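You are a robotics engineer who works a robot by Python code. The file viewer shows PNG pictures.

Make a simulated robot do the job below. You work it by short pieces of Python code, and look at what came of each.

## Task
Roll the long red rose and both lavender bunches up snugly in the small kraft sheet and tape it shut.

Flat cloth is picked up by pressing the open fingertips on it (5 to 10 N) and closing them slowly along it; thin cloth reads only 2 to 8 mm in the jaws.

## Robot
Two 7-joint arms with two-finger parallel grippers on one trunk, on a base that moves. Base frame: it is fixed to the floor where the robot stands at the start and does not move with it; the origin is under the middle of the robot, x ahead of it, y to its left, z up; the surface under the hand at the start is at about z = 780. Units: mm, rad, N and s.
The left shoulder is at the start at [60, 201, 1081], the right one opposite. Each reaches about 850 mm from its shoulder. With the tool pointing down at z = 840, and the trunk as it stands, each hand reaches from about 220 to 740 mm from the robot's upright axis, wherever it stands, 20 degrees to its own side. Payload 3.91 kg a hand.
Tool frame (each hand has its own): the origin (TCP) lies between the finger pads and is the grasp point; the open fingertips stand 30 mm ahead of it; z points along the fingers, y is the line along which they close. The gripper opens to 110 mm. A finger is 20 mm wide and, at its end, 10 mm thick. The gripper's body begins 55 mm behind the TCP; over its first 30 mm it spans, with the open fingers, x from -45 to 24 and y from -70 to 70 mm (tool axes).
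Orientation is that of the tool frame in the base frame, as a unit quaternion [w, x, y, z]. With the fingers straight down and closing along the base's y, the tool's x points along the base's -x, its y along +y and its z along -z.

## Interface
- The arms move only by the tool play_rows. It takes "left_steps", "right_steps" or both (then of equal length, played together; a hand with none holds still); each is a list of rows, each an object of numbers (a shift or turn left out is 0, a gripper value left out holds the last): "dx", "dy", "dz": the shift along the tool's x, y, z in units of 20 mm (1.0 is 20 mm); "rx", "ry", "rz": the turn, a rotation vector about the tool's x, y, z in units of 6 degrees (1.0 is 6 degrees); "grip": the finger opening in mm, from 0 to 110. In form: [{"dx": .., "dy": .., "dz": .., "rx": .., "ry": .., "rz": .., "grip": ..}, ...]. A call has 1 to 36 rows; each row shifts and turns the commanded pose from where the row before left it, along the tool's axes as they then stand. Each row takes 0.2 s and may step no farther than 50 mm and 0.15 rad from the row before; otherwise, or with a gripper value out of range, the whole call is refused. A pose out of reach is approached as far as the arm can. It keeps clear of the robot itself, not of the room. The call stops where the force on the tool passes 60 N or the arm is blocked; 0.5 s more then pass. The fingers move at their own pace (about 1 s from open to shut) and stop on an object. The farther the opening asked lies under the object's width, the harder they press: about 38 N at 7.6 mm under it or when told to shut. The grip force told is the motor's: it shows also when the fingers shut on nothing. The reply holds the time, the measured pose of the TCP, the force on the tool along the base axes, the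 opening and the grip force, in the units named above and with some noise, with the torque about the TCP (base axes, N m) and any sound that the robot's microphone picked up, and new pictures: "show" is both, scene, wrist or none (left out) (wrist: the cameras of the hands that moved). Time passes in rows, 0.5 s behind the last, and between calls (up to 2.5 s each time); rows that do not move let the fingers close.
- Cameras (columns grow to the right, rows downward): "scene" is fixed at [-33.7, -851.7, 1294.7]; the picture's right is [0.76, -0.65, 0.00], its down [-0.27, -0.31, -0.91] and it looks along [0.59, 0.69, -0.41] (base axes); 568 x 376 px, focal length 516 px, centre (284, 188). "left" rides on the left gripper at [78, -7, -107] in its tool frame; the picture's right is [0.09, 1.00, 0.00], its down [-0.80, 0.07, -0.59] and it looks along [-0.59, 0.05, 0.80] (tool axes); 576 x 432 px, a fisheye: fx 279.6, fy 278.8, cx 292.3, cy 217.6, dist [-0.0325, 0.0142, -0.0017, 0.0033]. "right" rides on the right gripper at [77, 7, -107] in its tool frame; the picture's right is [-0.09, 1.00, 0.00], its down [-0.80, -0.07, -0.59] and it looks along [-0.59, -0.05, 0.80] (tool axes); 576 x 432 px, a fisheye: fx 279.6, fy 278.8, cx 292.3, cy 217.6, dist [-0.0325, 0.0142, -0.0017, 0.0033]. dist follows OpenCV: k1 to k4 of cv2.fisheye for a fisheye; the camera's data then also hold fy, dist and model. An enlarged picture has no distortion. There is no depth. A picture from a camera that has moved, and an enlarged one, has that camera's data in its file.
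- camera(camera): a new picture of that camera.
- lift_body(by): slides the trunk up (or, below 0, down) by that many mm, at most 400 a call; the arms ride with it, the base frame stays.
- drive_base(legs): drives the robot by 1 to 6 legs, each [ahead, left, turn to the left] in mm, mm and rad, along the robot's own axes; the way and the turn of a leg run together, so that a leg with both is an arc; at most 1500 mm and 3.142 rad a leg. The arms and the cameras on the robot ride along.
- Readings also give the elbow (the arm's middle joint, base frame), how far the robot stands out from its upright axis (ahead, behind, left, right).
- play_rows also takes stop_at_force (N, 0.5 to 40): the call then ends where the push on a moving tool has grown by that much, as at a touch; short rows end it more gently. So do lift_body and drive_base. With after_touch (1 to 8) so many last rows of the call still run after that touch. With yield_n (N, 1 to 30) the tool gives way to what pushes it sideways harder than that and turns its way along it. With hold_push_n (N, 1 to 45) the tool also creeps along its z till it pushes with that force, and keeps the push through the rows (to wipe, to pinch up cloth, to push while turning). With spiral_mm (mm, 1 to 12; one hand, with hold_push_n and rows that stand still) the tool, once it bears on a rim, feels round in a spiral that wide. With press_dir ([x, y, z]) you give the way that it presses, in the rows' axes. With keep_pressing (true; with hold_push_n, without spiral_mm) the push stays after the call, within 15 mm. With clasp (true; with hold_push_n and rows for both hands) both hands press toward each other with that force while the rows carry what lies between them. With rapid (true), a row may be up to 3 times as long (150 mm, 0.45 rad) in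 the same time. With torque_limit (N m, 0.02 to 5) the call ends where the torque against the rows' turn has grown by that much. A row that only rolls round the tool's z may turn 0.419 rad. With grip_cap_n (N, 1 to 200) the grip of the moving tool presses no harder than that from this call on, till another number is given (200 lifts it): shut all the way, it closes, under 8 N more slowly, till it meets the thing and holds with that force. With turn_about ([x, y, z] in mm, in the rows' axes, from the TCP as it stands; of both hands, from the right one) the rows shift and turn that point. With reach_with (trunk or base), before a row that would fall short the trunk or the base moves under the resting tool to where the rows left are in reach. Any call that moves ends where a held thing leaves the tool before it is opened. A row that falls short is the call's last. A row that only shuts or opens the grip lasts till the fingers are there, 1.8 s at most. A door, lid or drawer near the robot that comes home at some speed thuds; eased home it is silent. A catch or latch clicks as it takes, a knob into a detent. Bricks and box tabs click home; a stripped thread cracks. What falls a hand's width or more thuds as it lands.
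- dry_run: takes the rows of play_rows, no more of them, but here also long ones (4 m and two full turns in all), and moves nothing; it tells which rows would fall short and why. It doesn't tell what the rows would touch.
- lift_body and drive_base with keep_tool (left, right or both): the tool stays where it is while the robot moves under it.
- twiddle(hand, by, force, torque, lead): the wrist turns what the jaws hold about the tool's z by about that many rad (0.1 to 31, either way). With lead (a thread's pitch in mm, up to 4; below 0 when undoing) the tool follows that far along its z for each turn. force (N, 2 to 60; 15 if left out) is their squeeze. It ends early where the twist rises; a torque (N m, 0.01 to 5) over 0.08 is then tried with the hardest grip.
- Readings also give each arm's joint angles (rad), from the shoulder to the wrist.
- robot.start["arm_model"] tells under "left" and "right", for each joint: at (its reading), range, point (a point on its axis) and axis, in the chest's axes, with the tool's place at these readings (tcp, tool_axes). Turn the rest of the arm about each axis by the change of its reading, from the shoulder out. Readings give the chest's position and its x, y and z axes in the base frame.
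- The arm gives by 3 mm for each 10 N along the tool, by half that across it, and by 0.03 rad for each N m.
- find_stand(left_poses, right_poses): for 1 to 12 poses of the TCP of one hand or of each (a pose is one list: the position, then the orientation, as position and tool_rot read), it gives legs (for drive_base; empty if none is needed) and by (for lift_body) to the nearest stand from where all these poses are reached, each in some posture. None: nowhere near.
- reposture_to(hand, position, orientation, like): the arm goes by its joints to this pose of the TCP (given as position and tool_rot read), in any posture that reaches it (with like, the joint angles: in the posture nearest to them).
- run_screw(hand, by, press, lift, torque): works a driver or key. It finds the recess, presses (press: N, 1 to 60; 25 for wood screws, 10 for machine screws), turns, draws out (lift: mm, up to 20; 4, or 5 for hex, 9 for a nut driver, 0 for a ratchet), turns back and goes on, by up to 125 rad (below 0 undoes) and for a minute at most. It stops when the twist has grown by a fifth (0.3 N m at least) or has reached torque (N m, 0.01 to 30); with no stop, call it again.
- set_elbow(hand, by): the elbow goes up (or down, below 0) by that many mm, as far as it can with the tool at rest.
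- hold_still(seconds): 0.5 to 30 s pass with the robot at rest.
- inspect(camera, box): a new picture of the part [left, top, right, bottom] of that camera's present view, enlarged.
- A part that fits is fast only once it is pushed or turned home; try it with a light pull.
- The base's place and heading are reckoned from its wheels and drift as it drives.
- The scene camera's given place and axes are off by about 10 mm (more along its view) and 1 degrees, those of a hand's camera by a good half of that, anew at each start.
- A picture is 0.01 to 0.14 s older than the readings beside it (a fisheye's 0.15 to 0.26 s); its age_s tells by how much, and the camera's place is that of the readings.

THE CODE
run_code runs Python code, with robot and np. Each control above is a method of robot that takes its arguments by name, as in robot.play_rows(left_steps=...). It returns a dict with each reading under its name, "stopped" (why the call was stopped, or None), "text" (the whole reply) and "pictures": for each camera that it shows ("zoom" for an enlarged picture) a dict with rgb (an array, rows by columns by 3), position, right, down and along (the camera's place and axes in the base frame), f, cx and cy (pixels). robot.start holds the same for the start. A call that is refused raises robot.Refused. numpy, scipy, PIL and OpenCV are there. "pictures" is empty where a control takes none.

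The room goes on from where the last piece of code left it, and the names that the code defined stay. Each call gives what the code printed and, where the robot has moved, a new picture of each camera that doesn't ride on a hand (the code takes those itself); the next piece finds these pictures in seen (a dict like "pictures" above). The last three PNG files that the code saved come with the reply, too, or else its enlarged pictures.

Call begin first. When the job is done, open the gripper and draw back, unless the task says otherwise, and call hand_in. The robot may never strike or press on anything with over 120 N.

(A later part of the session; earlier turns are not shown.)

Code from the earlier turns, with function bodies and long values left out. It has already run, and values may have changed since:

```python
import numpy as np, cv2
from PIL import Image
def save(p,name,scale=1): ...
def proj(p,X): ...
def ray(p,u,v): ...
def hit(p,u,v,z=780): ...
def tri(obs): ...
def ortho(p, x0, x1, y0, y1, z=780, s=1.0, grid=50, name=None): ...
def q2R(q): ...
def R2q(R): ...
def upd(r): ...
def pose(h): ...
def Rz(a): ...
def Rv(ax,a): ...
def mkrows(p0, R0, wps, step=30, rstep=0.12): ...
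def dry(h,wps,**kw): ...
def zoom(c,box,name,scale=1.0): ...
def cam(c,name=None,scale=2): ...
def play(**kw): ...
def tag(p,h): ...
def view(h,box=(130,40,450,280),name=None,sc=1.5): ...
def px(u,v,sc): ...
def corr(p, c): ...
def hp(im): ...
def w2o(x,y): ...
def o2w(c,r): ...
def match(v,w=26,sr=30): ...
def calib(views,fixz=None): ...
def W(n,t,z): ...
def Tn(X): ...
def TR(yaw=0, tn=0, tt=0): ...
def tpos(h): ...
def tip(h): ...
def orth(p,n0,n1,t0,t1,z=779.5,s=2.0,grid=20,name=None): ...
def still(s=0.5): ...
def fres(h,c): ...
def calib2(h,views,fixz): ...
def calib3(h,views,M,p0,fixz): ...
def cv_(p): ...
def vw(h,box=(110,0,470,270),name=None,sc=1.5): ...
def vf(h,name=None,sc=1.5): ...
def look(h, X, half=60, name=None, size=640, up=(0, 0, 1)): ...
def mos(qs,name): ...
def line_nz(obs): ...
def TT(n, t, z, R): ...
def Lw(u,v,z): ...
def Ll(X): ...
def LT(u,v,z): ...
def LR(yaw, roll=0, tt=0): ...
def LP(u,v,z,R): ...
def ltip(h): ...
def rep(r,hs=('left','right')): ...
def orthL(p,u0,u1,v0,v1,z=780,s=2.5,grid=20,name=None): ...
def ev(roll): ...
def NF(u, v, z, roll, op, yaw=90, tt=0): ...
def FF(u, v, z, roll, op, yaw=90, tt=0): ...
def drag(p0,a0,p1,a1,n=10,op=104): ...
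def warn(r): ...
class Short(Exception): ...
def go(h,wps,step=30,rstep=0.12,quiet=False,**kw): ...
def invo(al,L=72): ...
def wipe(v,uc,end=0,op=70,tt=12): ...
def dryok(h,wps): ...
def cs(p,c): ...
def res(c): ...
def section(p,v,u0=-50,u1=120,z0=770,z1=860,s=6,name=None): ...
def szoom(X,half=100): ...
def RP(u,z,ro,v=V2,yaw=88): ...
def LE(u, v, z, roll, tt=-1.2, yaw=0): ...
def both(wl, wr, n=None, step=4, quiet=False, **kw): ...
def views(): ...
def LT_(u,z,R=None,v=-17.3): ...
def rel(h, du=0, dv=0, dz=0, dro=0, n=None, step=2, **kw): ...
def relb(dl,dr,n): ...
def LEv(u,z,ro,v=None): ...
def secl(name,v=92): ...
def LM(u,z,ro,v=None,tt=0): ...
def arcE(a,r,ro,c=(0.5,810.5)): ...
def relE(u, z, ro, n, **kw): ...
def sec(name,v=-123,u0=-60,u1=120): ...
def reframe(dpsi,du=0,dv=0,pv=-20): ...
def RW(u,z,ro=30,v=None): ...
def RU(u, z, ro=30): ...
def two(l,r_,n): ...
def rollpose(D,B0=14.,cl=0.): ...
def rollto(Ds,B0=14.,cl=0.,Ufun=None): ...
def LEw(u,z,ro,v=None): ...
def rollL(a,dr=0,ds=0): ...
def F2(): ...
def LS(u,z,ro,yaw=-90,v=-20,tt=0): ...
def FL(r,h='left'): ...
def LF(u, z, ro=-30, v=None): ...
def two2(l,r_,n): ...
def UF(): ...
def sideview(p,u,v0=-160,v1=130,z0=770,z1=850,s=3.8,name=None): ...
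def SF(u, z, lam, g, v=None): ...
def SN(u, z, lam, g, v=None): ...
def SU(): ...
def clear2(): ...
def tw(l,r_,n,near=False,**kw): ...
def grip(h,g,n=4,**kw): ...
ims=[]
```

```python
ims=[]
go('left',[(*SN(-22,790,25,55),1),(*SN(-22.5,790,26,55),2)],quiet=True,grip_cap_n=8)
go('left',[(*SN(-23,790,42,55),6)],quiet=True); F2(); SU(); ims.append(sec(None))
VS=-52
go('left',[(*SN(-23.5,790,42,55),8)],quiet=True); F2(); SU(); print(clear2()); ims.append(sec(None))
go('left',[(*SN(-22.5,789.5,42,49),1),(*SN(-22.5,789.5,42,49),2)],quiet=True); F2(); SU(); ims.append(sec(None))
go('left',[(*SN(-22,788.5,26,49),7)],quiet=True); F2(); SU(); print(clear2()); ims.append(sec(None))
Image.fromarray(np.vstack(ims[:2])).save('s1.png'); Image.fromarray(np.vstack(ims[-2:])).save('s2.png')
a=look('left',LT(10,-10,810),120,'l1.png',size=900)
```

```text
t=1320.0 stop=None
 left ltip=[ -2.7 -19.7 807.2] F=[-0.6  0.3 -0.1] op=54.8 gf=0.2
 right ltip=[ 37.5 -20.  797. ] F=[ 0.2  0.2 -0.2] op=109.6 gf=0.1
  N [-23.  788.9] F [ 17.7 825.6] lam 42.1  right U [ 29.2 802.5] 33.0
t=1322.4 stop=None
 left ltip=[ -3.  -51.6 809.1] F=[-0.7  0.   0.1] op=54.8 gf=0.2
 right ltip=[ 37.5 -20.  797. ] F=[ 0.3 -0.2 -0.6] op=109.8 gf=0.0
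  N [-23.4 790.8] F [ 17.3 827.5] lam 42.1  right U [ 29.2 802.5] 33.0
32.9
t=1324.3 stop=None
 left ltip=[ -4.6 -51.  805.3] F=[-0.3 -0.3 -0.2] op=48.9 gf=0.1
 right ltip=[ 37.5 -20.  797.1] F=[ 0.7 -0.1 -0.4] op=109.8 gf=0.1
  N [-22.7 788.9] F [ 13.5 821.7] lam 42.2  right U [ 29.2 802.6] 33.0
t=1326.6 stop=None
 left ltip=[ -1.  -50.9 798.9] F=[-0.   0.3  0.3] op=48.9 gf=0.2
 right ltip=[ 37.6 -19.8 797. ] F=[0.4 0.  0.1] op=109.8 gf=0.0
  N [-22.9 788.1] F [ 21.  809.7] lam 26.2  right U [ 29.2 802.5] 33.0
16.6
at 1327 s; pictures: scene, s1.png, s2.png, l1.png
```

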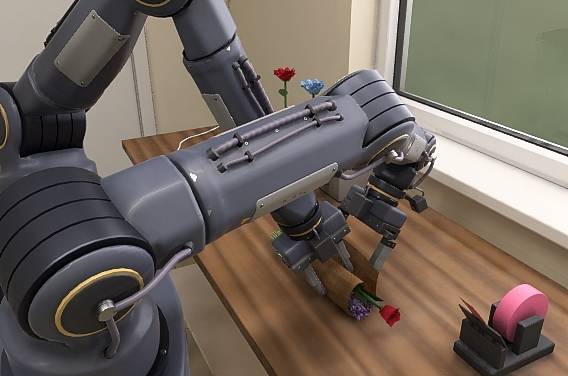

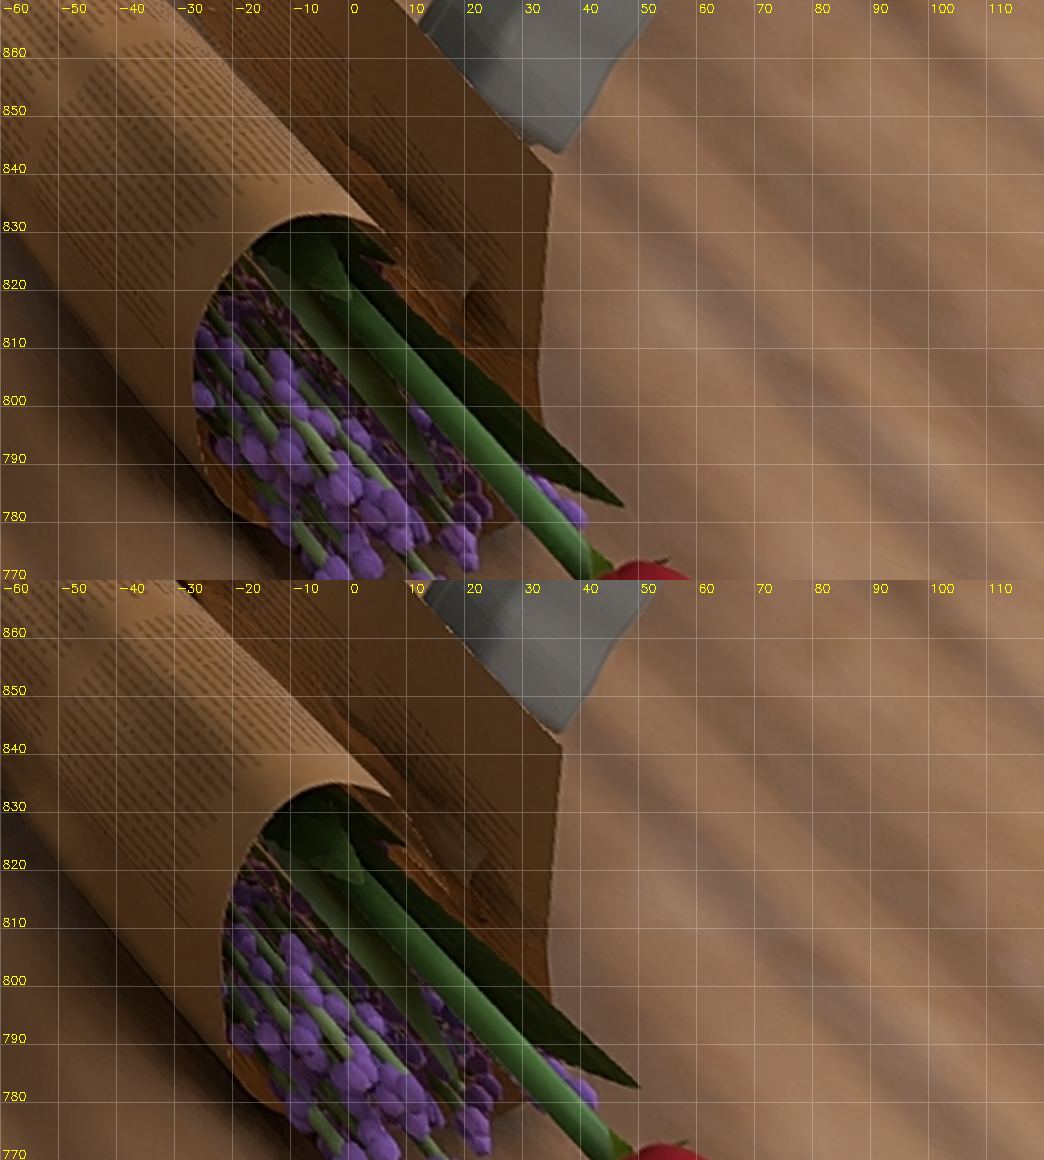

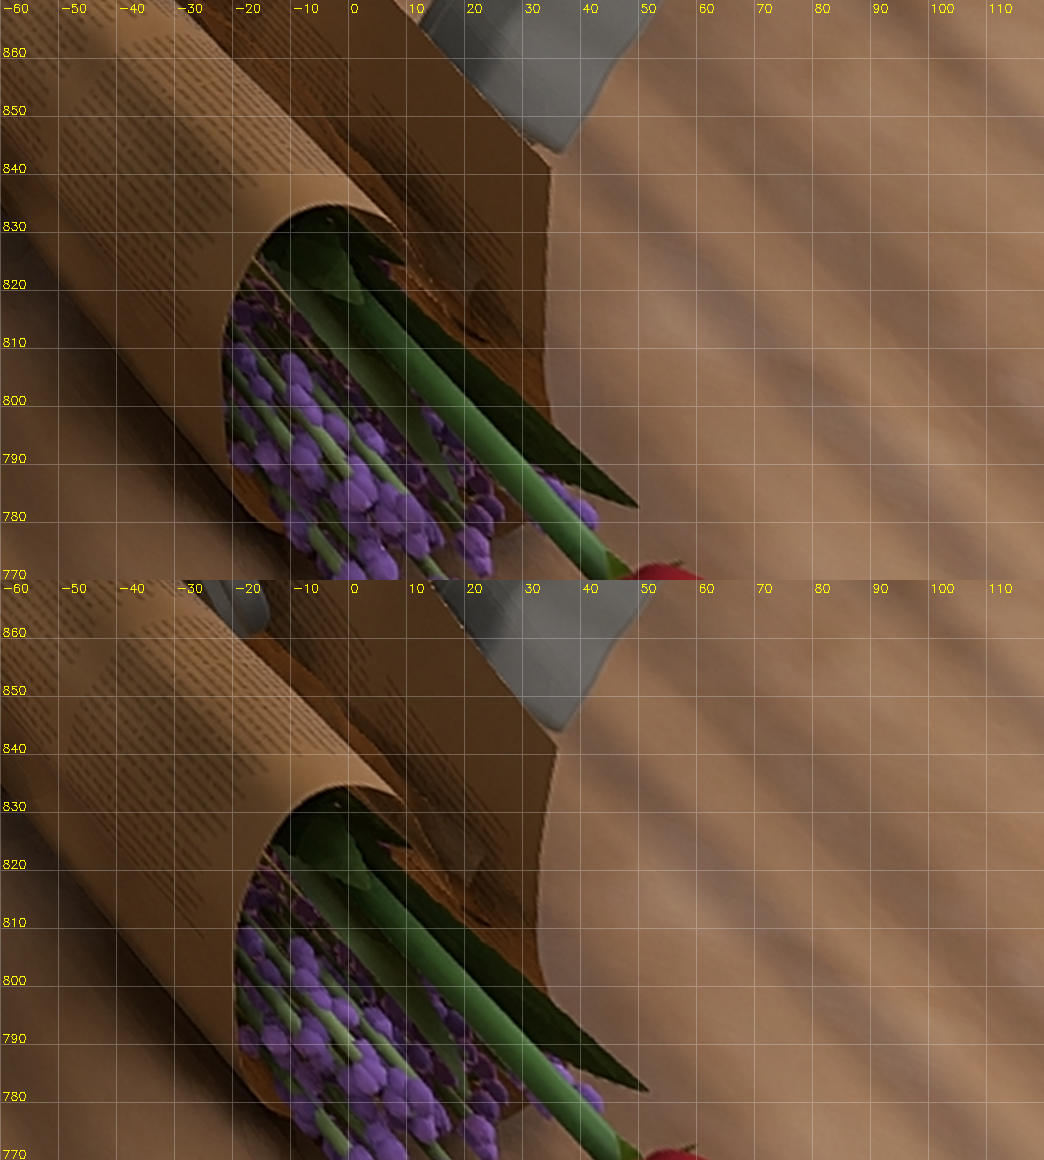

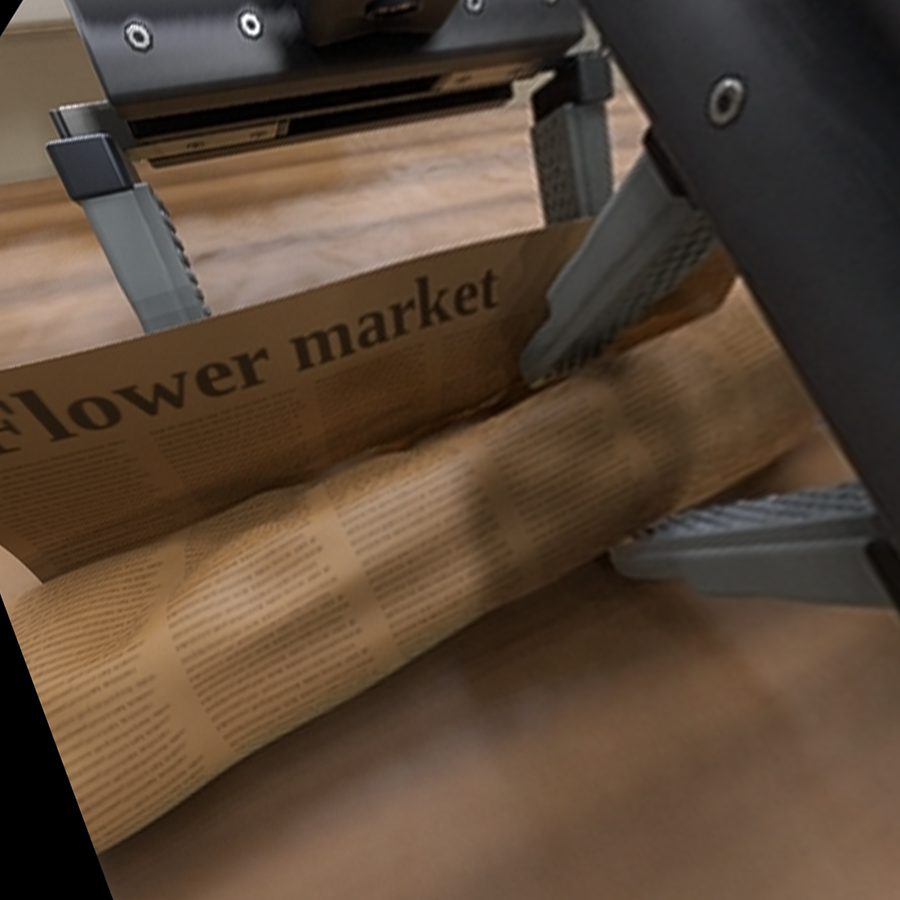

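```python
ims=[]
go('left',[(*SN(-22.7,789,27,56),1),(*SN(-22.7,789,28,56),2),(*SN(-22.5,790.5,45,56),6)],quiet=True,grip_cap_n=200); F2(); SU()
w=[(*SN(-22.5,790.5,45,g),1) for g in (60,64,68,72,76,80,84,86,86)]
go('left',w,quiet=True); F2(); SU(); print(clear2()); ims.append(sec(None))
for r_ in [(26,808,35),(22,814,36),(17.5,820,36)]:
    r=go('right',[(*RU(*r_),None,3)],quiet=True,stop_at_force=2.0); st=r['stopped']; r=F2(); SU(); print(clear2()); ims.append(sec(None))
    if st or np.linalg.norm(FL(r,'right'))>1.5: print('halt',st); break
Image.fromarray(np.vstack(ims[:2])).save('s1.png'); Image.fromarray(np.vstack(ims[-2:])).save('s2.png')
a=look('left',LT(5,-10,815),130,'l1.png',size=900)
```

```text
t=1329.3 stop=None
 left ltip=[ -1.2 -54.  810.6] F=[-0.6 -0.  -0.2] op=56.3 gf=0.0
 right ltip=[ 37.4 -20.  797. ] F=[ 0.3 -0.2 -0.3] op=109.8 gf=0.1
  N [-21.3 790.9] F [ 18.9 830.3] lam 44.4  right U [ 29.1 802.5] 33.0
t=1332.5 stop=None
 left ltip=[  7.  -51.9 820.9] F=[ 0.1  0.1 -0.2] op=86.4 gf=0.0
 right ltip=[ 37.4 -20.  797. ] F=[ 0.4  0.2 -0. ] op=109.8 gf=0.1
  N [-23.5 790.3] F [ 37.5 851.5] lam 45.1  right U [ 29.1 802.5] 33.0
14.3
t=1334.0 stop=None
 left ltip=[  7.  -51.9 820.9] F=[-0.3  0.1 -0. ] op=86.4 gf=0.2
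 right ltip=[ 35.2 -20.3 802.2] F=[ 0.3  0.2 -0.2] op=109.8 gf=0.1
  N [-23.5 790.3] F [ 37.5 851.5] lam 45.1  right U [ 27.1 808. ] 35.5
19.5
t=1335.5 stop=None
 left ltip=[  7.  -51.9 820.9] F=[ 0.1  0.1 -0.5] op=86.4 gf=0.5
 right ltip=[ 29.9 -20.6 809.1] F=[-0.2 -0.1 -0.2] op=109.8 gf=0.0
  N [-23.5 790.3] F [ 37.5 851.5] lam 45.1  right U [ 21.7 814.9] 35.4
20.3
t=1337.1 stop=None
 left ltip=[  7.  -51.9 820.9] F=[-0.1  0.2  0.1] op=86.4 gf=0.0
 right ltip=[ 23.7 -19.6 814.2] F=[-0.1 -0.  -0. ] op=109.8 gf=0.1
  N [-23.5 790.3] F [ 37.5 851.5] lam 45.1  right U [ 15.7 820.1] 36.4
15.2
at 1337 s; pictures: scene, s1.png, s2.png, l1.png
```

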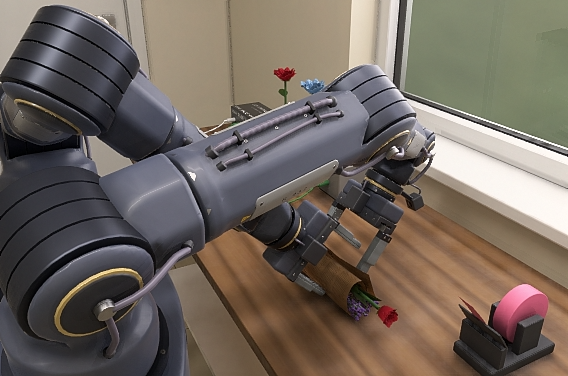

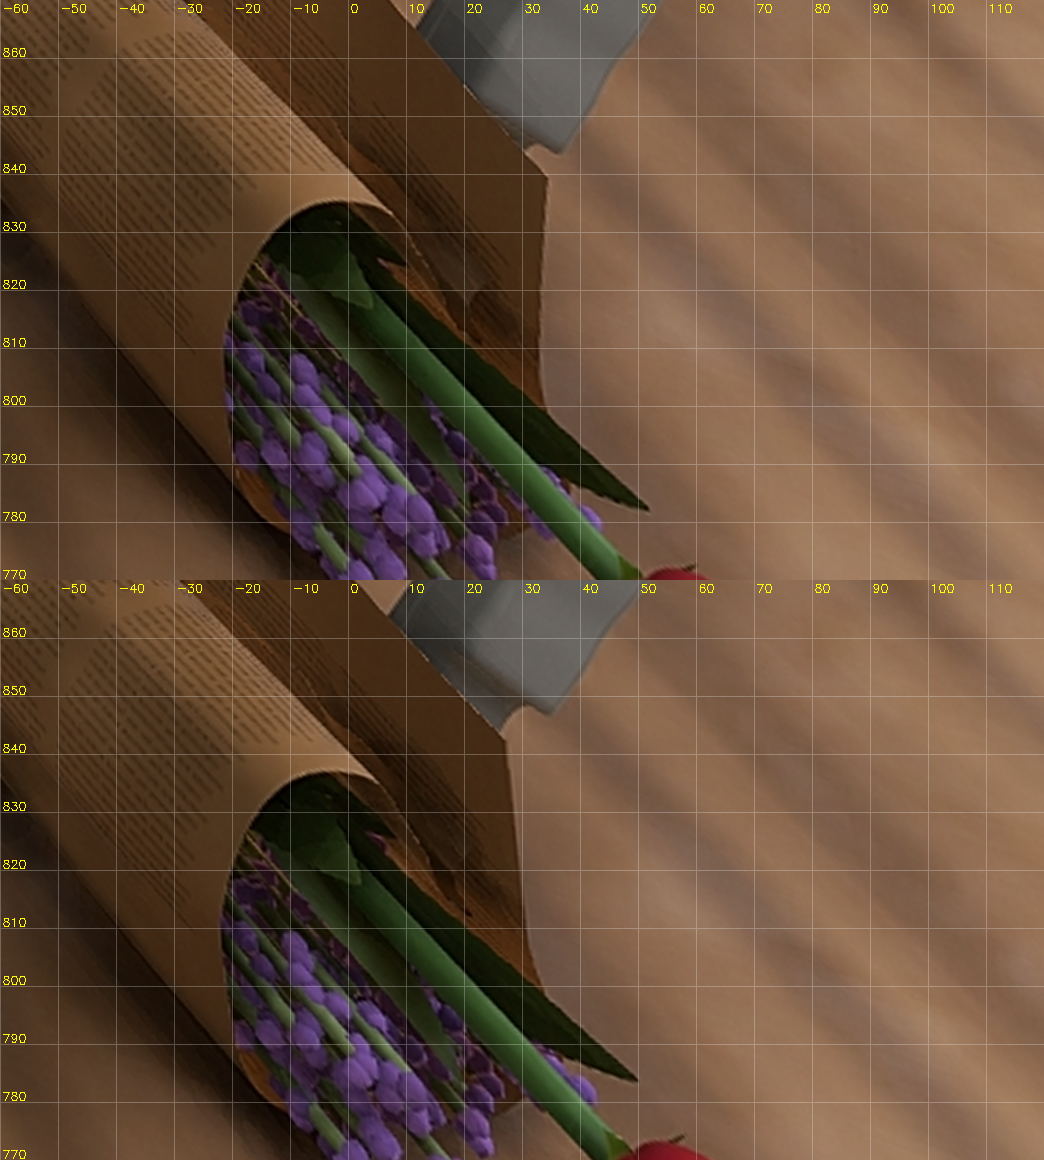

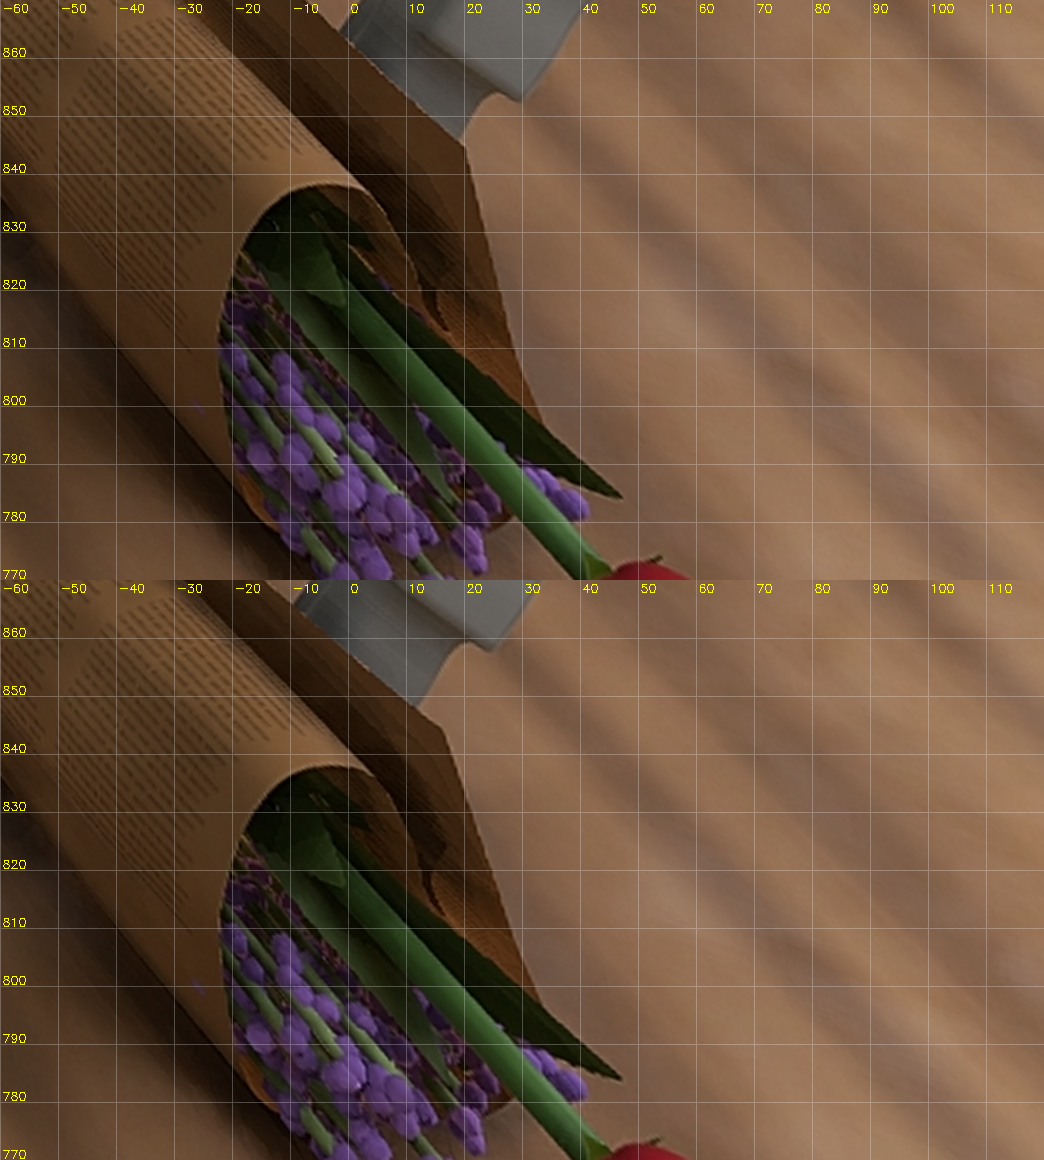

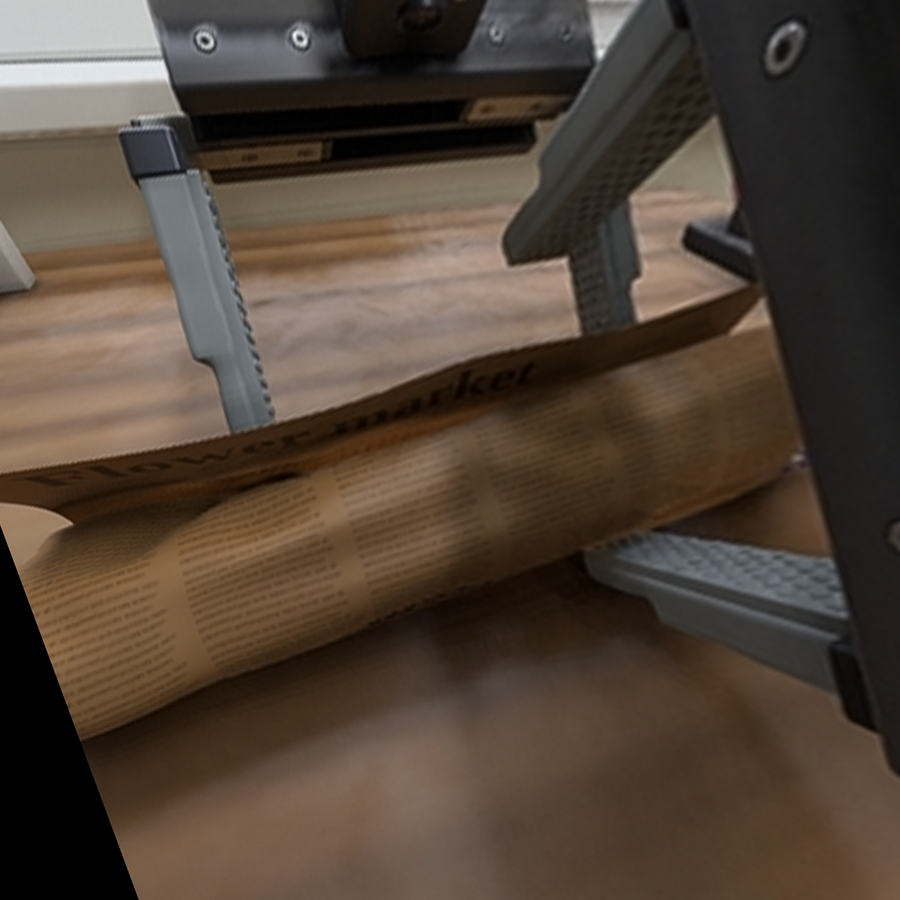

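```python
ims=[]
r=go('right',[(*RU(11.5,825,38),None,3)],quiet=True,stop_at_force=2.0); r=F2(); SU(); print(clear2()); ims.append(sec(None))
go('left',[(*SN(-31,796,45,86),3),(*SN(-55,815,43,80),5)],quiet=True); F2(); SU(); print(clear2()); ims.append(sec(None))
Image.fromarray(np.vstack(ims[-2:])).save('s1.png')
R=LR(-90,-8,-25)
w=[(*LS(-55,865,-35,v=-30),80,4),(*LS(-40,880,-22,v=60,tt=-14),90,6),(LP(-8,135,850,R),R,90,6)]
if dryok('left',w): go('left',w,quiet=True); F2(); print(clear2())
a=secl('l1.png',96)
b=look('left',LT(0,0,810),120,'l2.png',size=1000)
```

```text
t=1339.0 stop=None
 left ltip=[  7.  -51.9 820.9] F=[-0.3 -0.2 -0.2] op=86.4 gf=0.1
 right ltip=[ 21.  -19.7 819.5] F=[-0.2  0.1  0. ] op=109.8 gf=0.0
  N [-23.5 790.3] F [ 37.5 851.5] lam 45.1  right U [ 13.1 825.6] 37.8
13.3
t=1341.4 stop=None
 left ltip=[-26.1 -51.4 843.1] F=[ 0.1 -0.5  0.2] op=80.3 gf=0.0
 right ltip=[ 21.  -19.7 819.4] F=[ 0.4 -0.2 -0.2] op=109.8 gf=0.1
  N [-55.3 815.5] F [  3.  870.7] lam 43.4  right U [ 13.1 825.5] 37.8
34.3
t=1346.3 stop=None
 left ltip=[ -4.8 135.4 848.5] F=[ 0.   0.  -0.1] op=90.4 gf=0.0
 right ltip=[ 22.  -18.3 818.5] F=[-0.   0.1  0.2] op=109.8 gf=0.2
73.8
at 1346 s; pictures: scene, s1.png, l1.png, l2.png
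```

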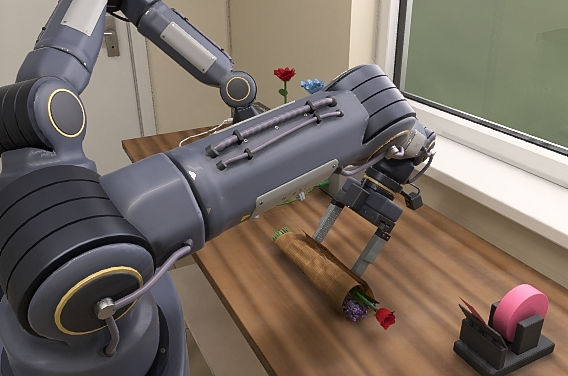

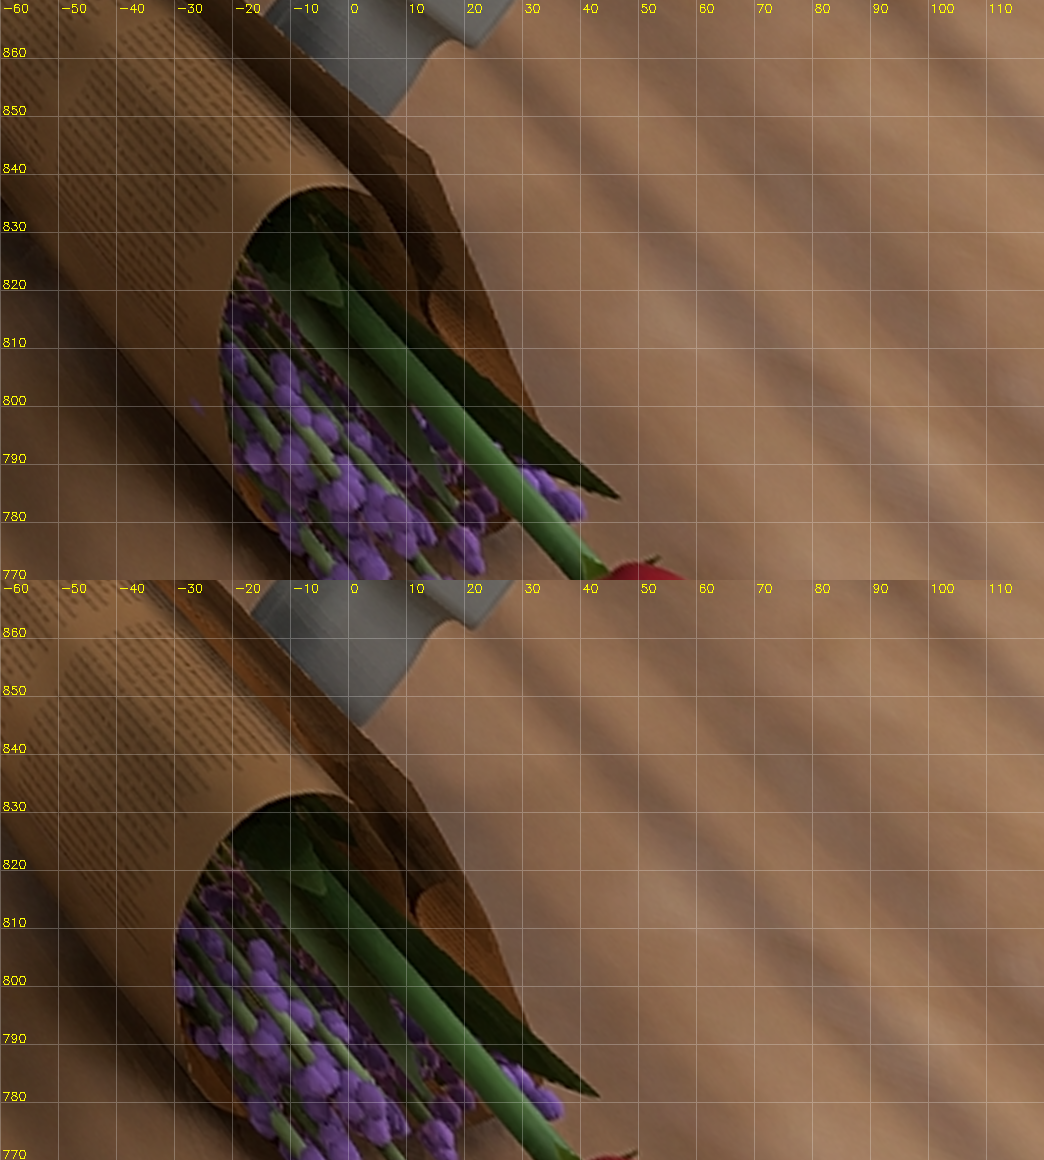

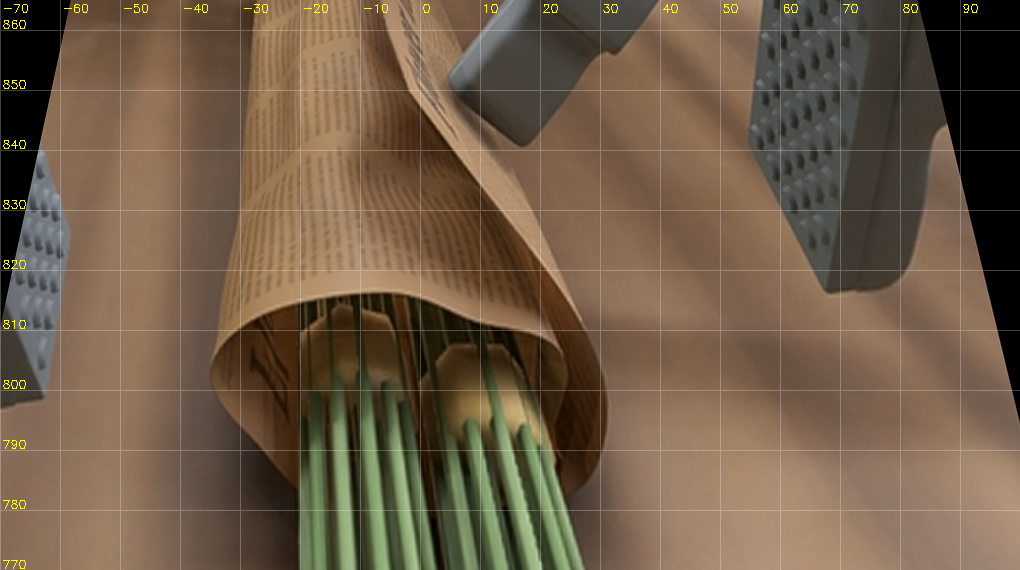

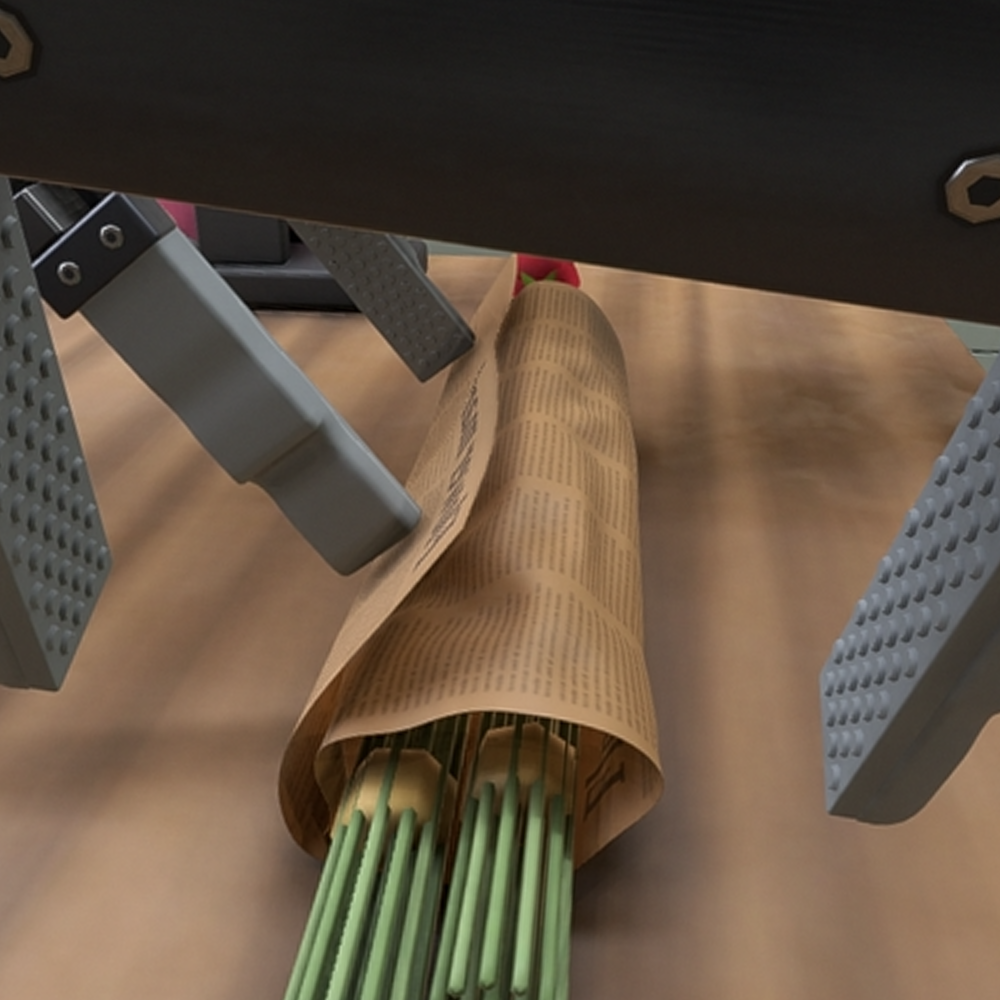

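```python
VL=-45
w=[(*LS(-40,880,-22,v=60,tt=-14),90,5),(*LS(-55,875,-30,-45,v=-10,tt=-4),100,7),(*LF(-42,850,-35),100,8),(*LF(-31,835,-35),100,4)]
if dryok('left',w): go('left',w,quiet=True); F2(); UF()
ims=[]
for l in [(-24,829,-35),(-17,828,-35),(-11,828,-35),(-6,828.5,-35)]:
    r=go('left',[(*LF(*l),None,3)],quiet=True,stop_at_force=1.2); st=r['stopped']; r=F2(); UF(); ims.append(sec(None))
    if st or np.linalg.norm(FL(r))>0.9: print('halt',st); break
print(clear2())
Image.fromarray(np.vstack(ims[:2])).save('s1.png'); Image.fromarray(np.vstack(ims[-2:])).save('s2.png')
a=look('left',LT(-5,-30,820),130,'l1.png',size=900)
```

```text
t=1352.5 stop=None
 left ltip=[-40.7 -45.4 829.6] F=[-0.   0.1  0.4] op=99.9 gf=0.1
 right ltip=[ 20.5 -20.1 818.2] F=[0.3 0.5 0.1] op=109.8 gf=0.1
  left far edge [-32.5 835.4] -35.0  right U [ 12.6 824.3] 37.8
t=1354.0 stop=None
 left ltip=[-32.6 -44.7 824. ] F=[ 0.3 -0.4  0.3] op=99.9 gf=0.2
 right ltip=[ 20.5 -20.1 818.3] F=[-0.1 -0.2  0.1] op=109.8 gf=0.0
  left far edge [-24.4 829.8] -35.0  right U [ 12.6 824.4] 37.8
t=1355.6 stop=None
 left ltip=[-25.5 -45.7 821.5] F=[ 0.   0.1 -0. ] op=99.9 gf=0.1
 right ltip=[ 20.5 -20.1 818.3] F=[ 0.5 -0.4 -0.2] op=109.8 gf=0.1
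  left far edge [-17.3 827.2] -34.8  right U [ 12.6 824.4] 37.8
t=1357.0 stop=None
 left ltip=[-17.7 -44.2 823.2] F=[-0.1  0.3 -0.1] op=99.9 gf=0.0
 right ltip=[ 20.5 -20.1 818.3] F=[0.1 0.  0. ] op=109.8 gf=0.1
  left far edge [ -9.5 829. ] -35.3  right U [ 12.6 824.4] 37.8
t=1358.4 stop=None
 left ltip=[-15.  -44.6 821.8] F=[-0.4 -0.2  0.2] op=99.9 gf=0.0
 right ltip=[ 20.6 -20.1 818.3] F=[ 0.3 -0.2  0.2] op=109.8 gf=0.1
  left far edge [ -6.8 827.5] -34.8  right U [ 12.7 824.4] 37.8
34.3
at 1358 s; pictures: scene, s1.png, s2.png, l1.png
```

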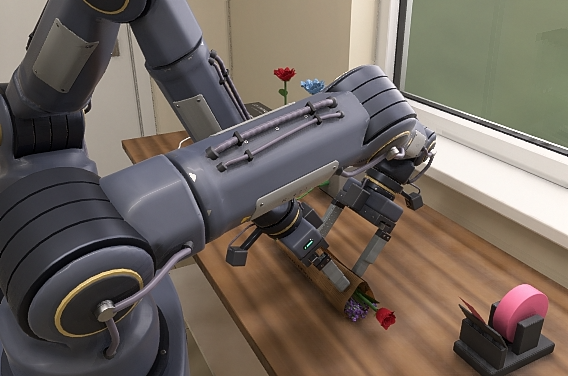

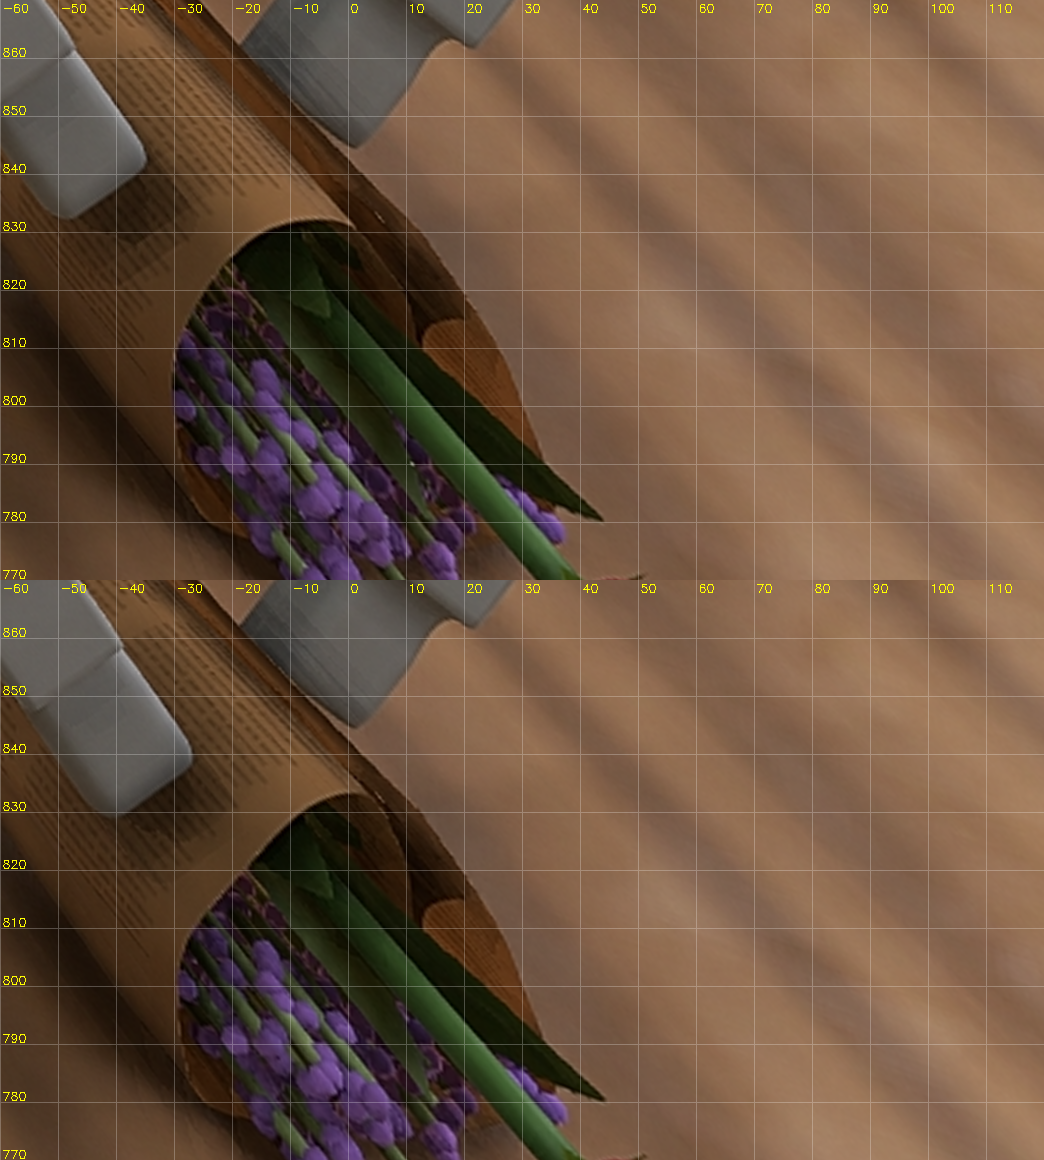

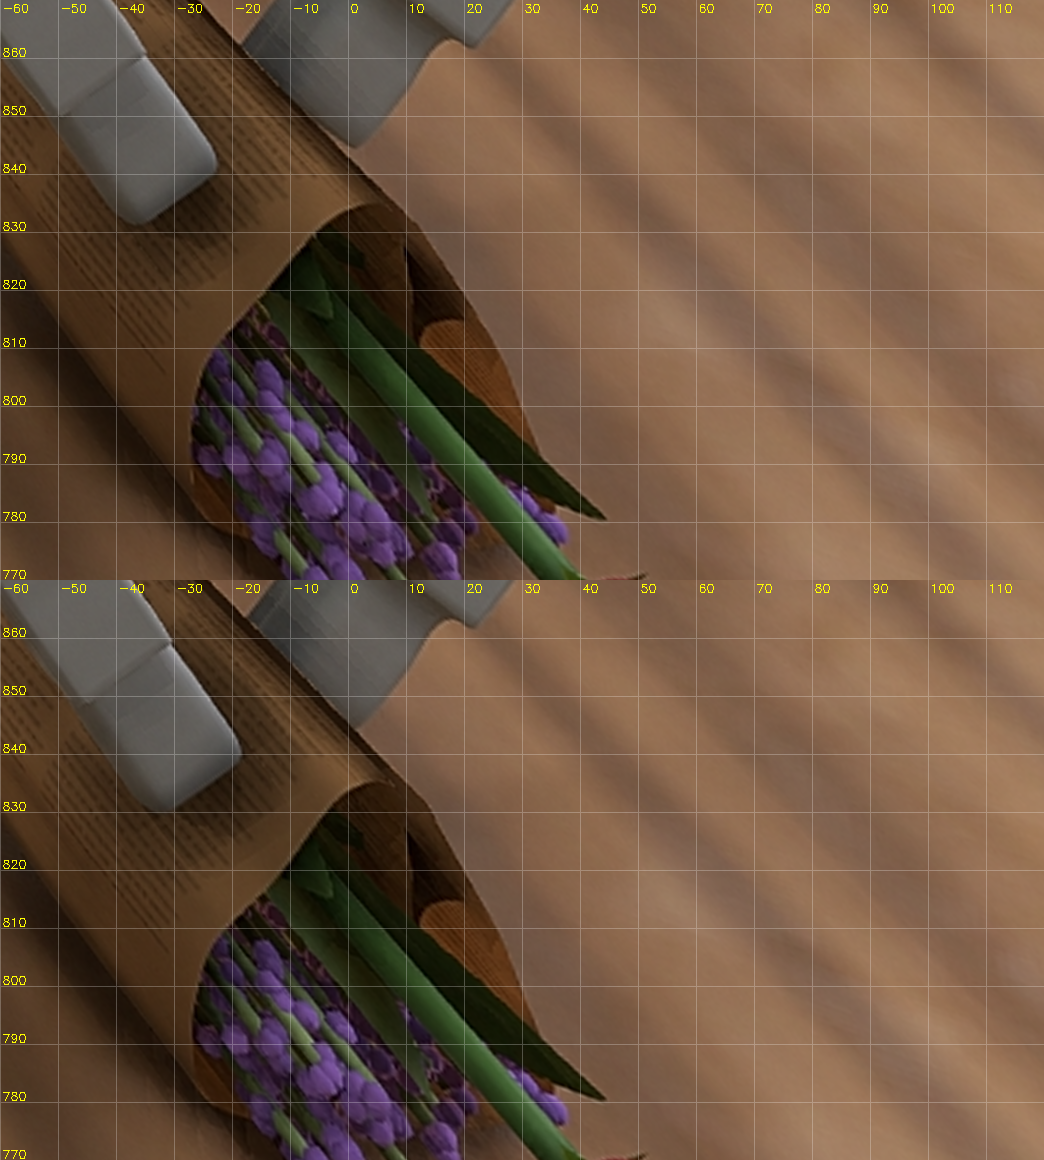

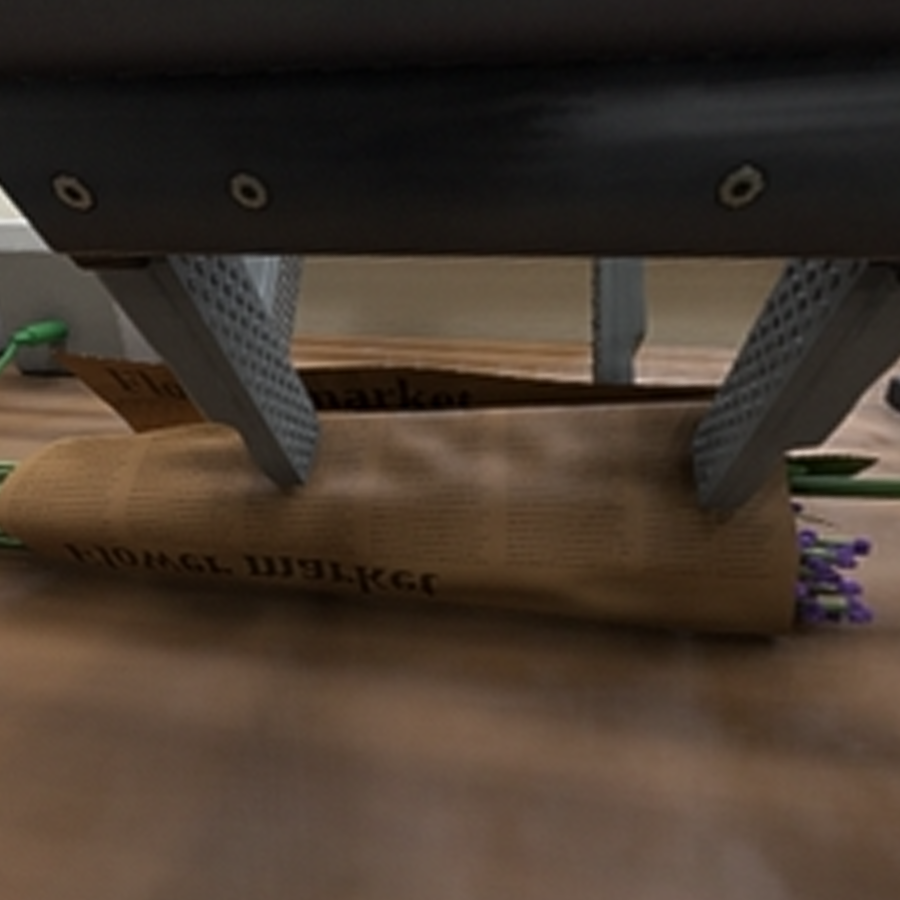

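```python
ims=[]
for r_ in [(22,824,35),(32,822,32),(40,820,30)]:
    r=go('right',[(*RU(*r_),None,4)],quiet=True); r=F2(); UF(); ims.append(sec(None))
Image.fromarray(np.vstack(ims[:2])).save('s1.png'); Image.fromarray(ims[-1]).save('s2.png')
a=look('left',LT(-5,-30,820),130,'l1.png',size=900)
```

```text
t=1360.1 stop=None
 left ltip=[-15.  -44.6 821.8] F=[-0.1  0.1  0.1] op=99.9 gf=0.0
 right ltip=[ 31.4 -20.6 818.8] F=[0.2 0.1 0.4] op=109.8 gf=0.0
  left far edge [ -6.8 827.5] -34.8  right U [ 23.2 824.6] 35.1
t=1361.9 stop=None
 left ltip=[-14.9 -44.6 821.7] F=[ 0.3 -0.1  0.1] op=99.9 gf=0.1
 right ltip=[ 39.7 -19.5 816.7] F=[-0.   0.  -0.2] op=109.8 gf=0.1
  left far edge [ -6.7 827.4] -34.8  right U [ 31.2 822. ] 32.2
t=1363.4 stop=None
 left ltip=[-14.9 -44.6 821.7] F=[-0.1  0.2 -0.2] op=99.9 gf=0.1
 right ltip=[ 46.8 -20.3 815.3] F=[-0.2  0.1 -0.2] op=109.8 gf=0.0
  left far edge [ -6.7 827.4] -34.8  right U [ 38.2 820.3] 30.0
at 1363 s; pictures: scene, s1.png, s2.png, l1.png
```

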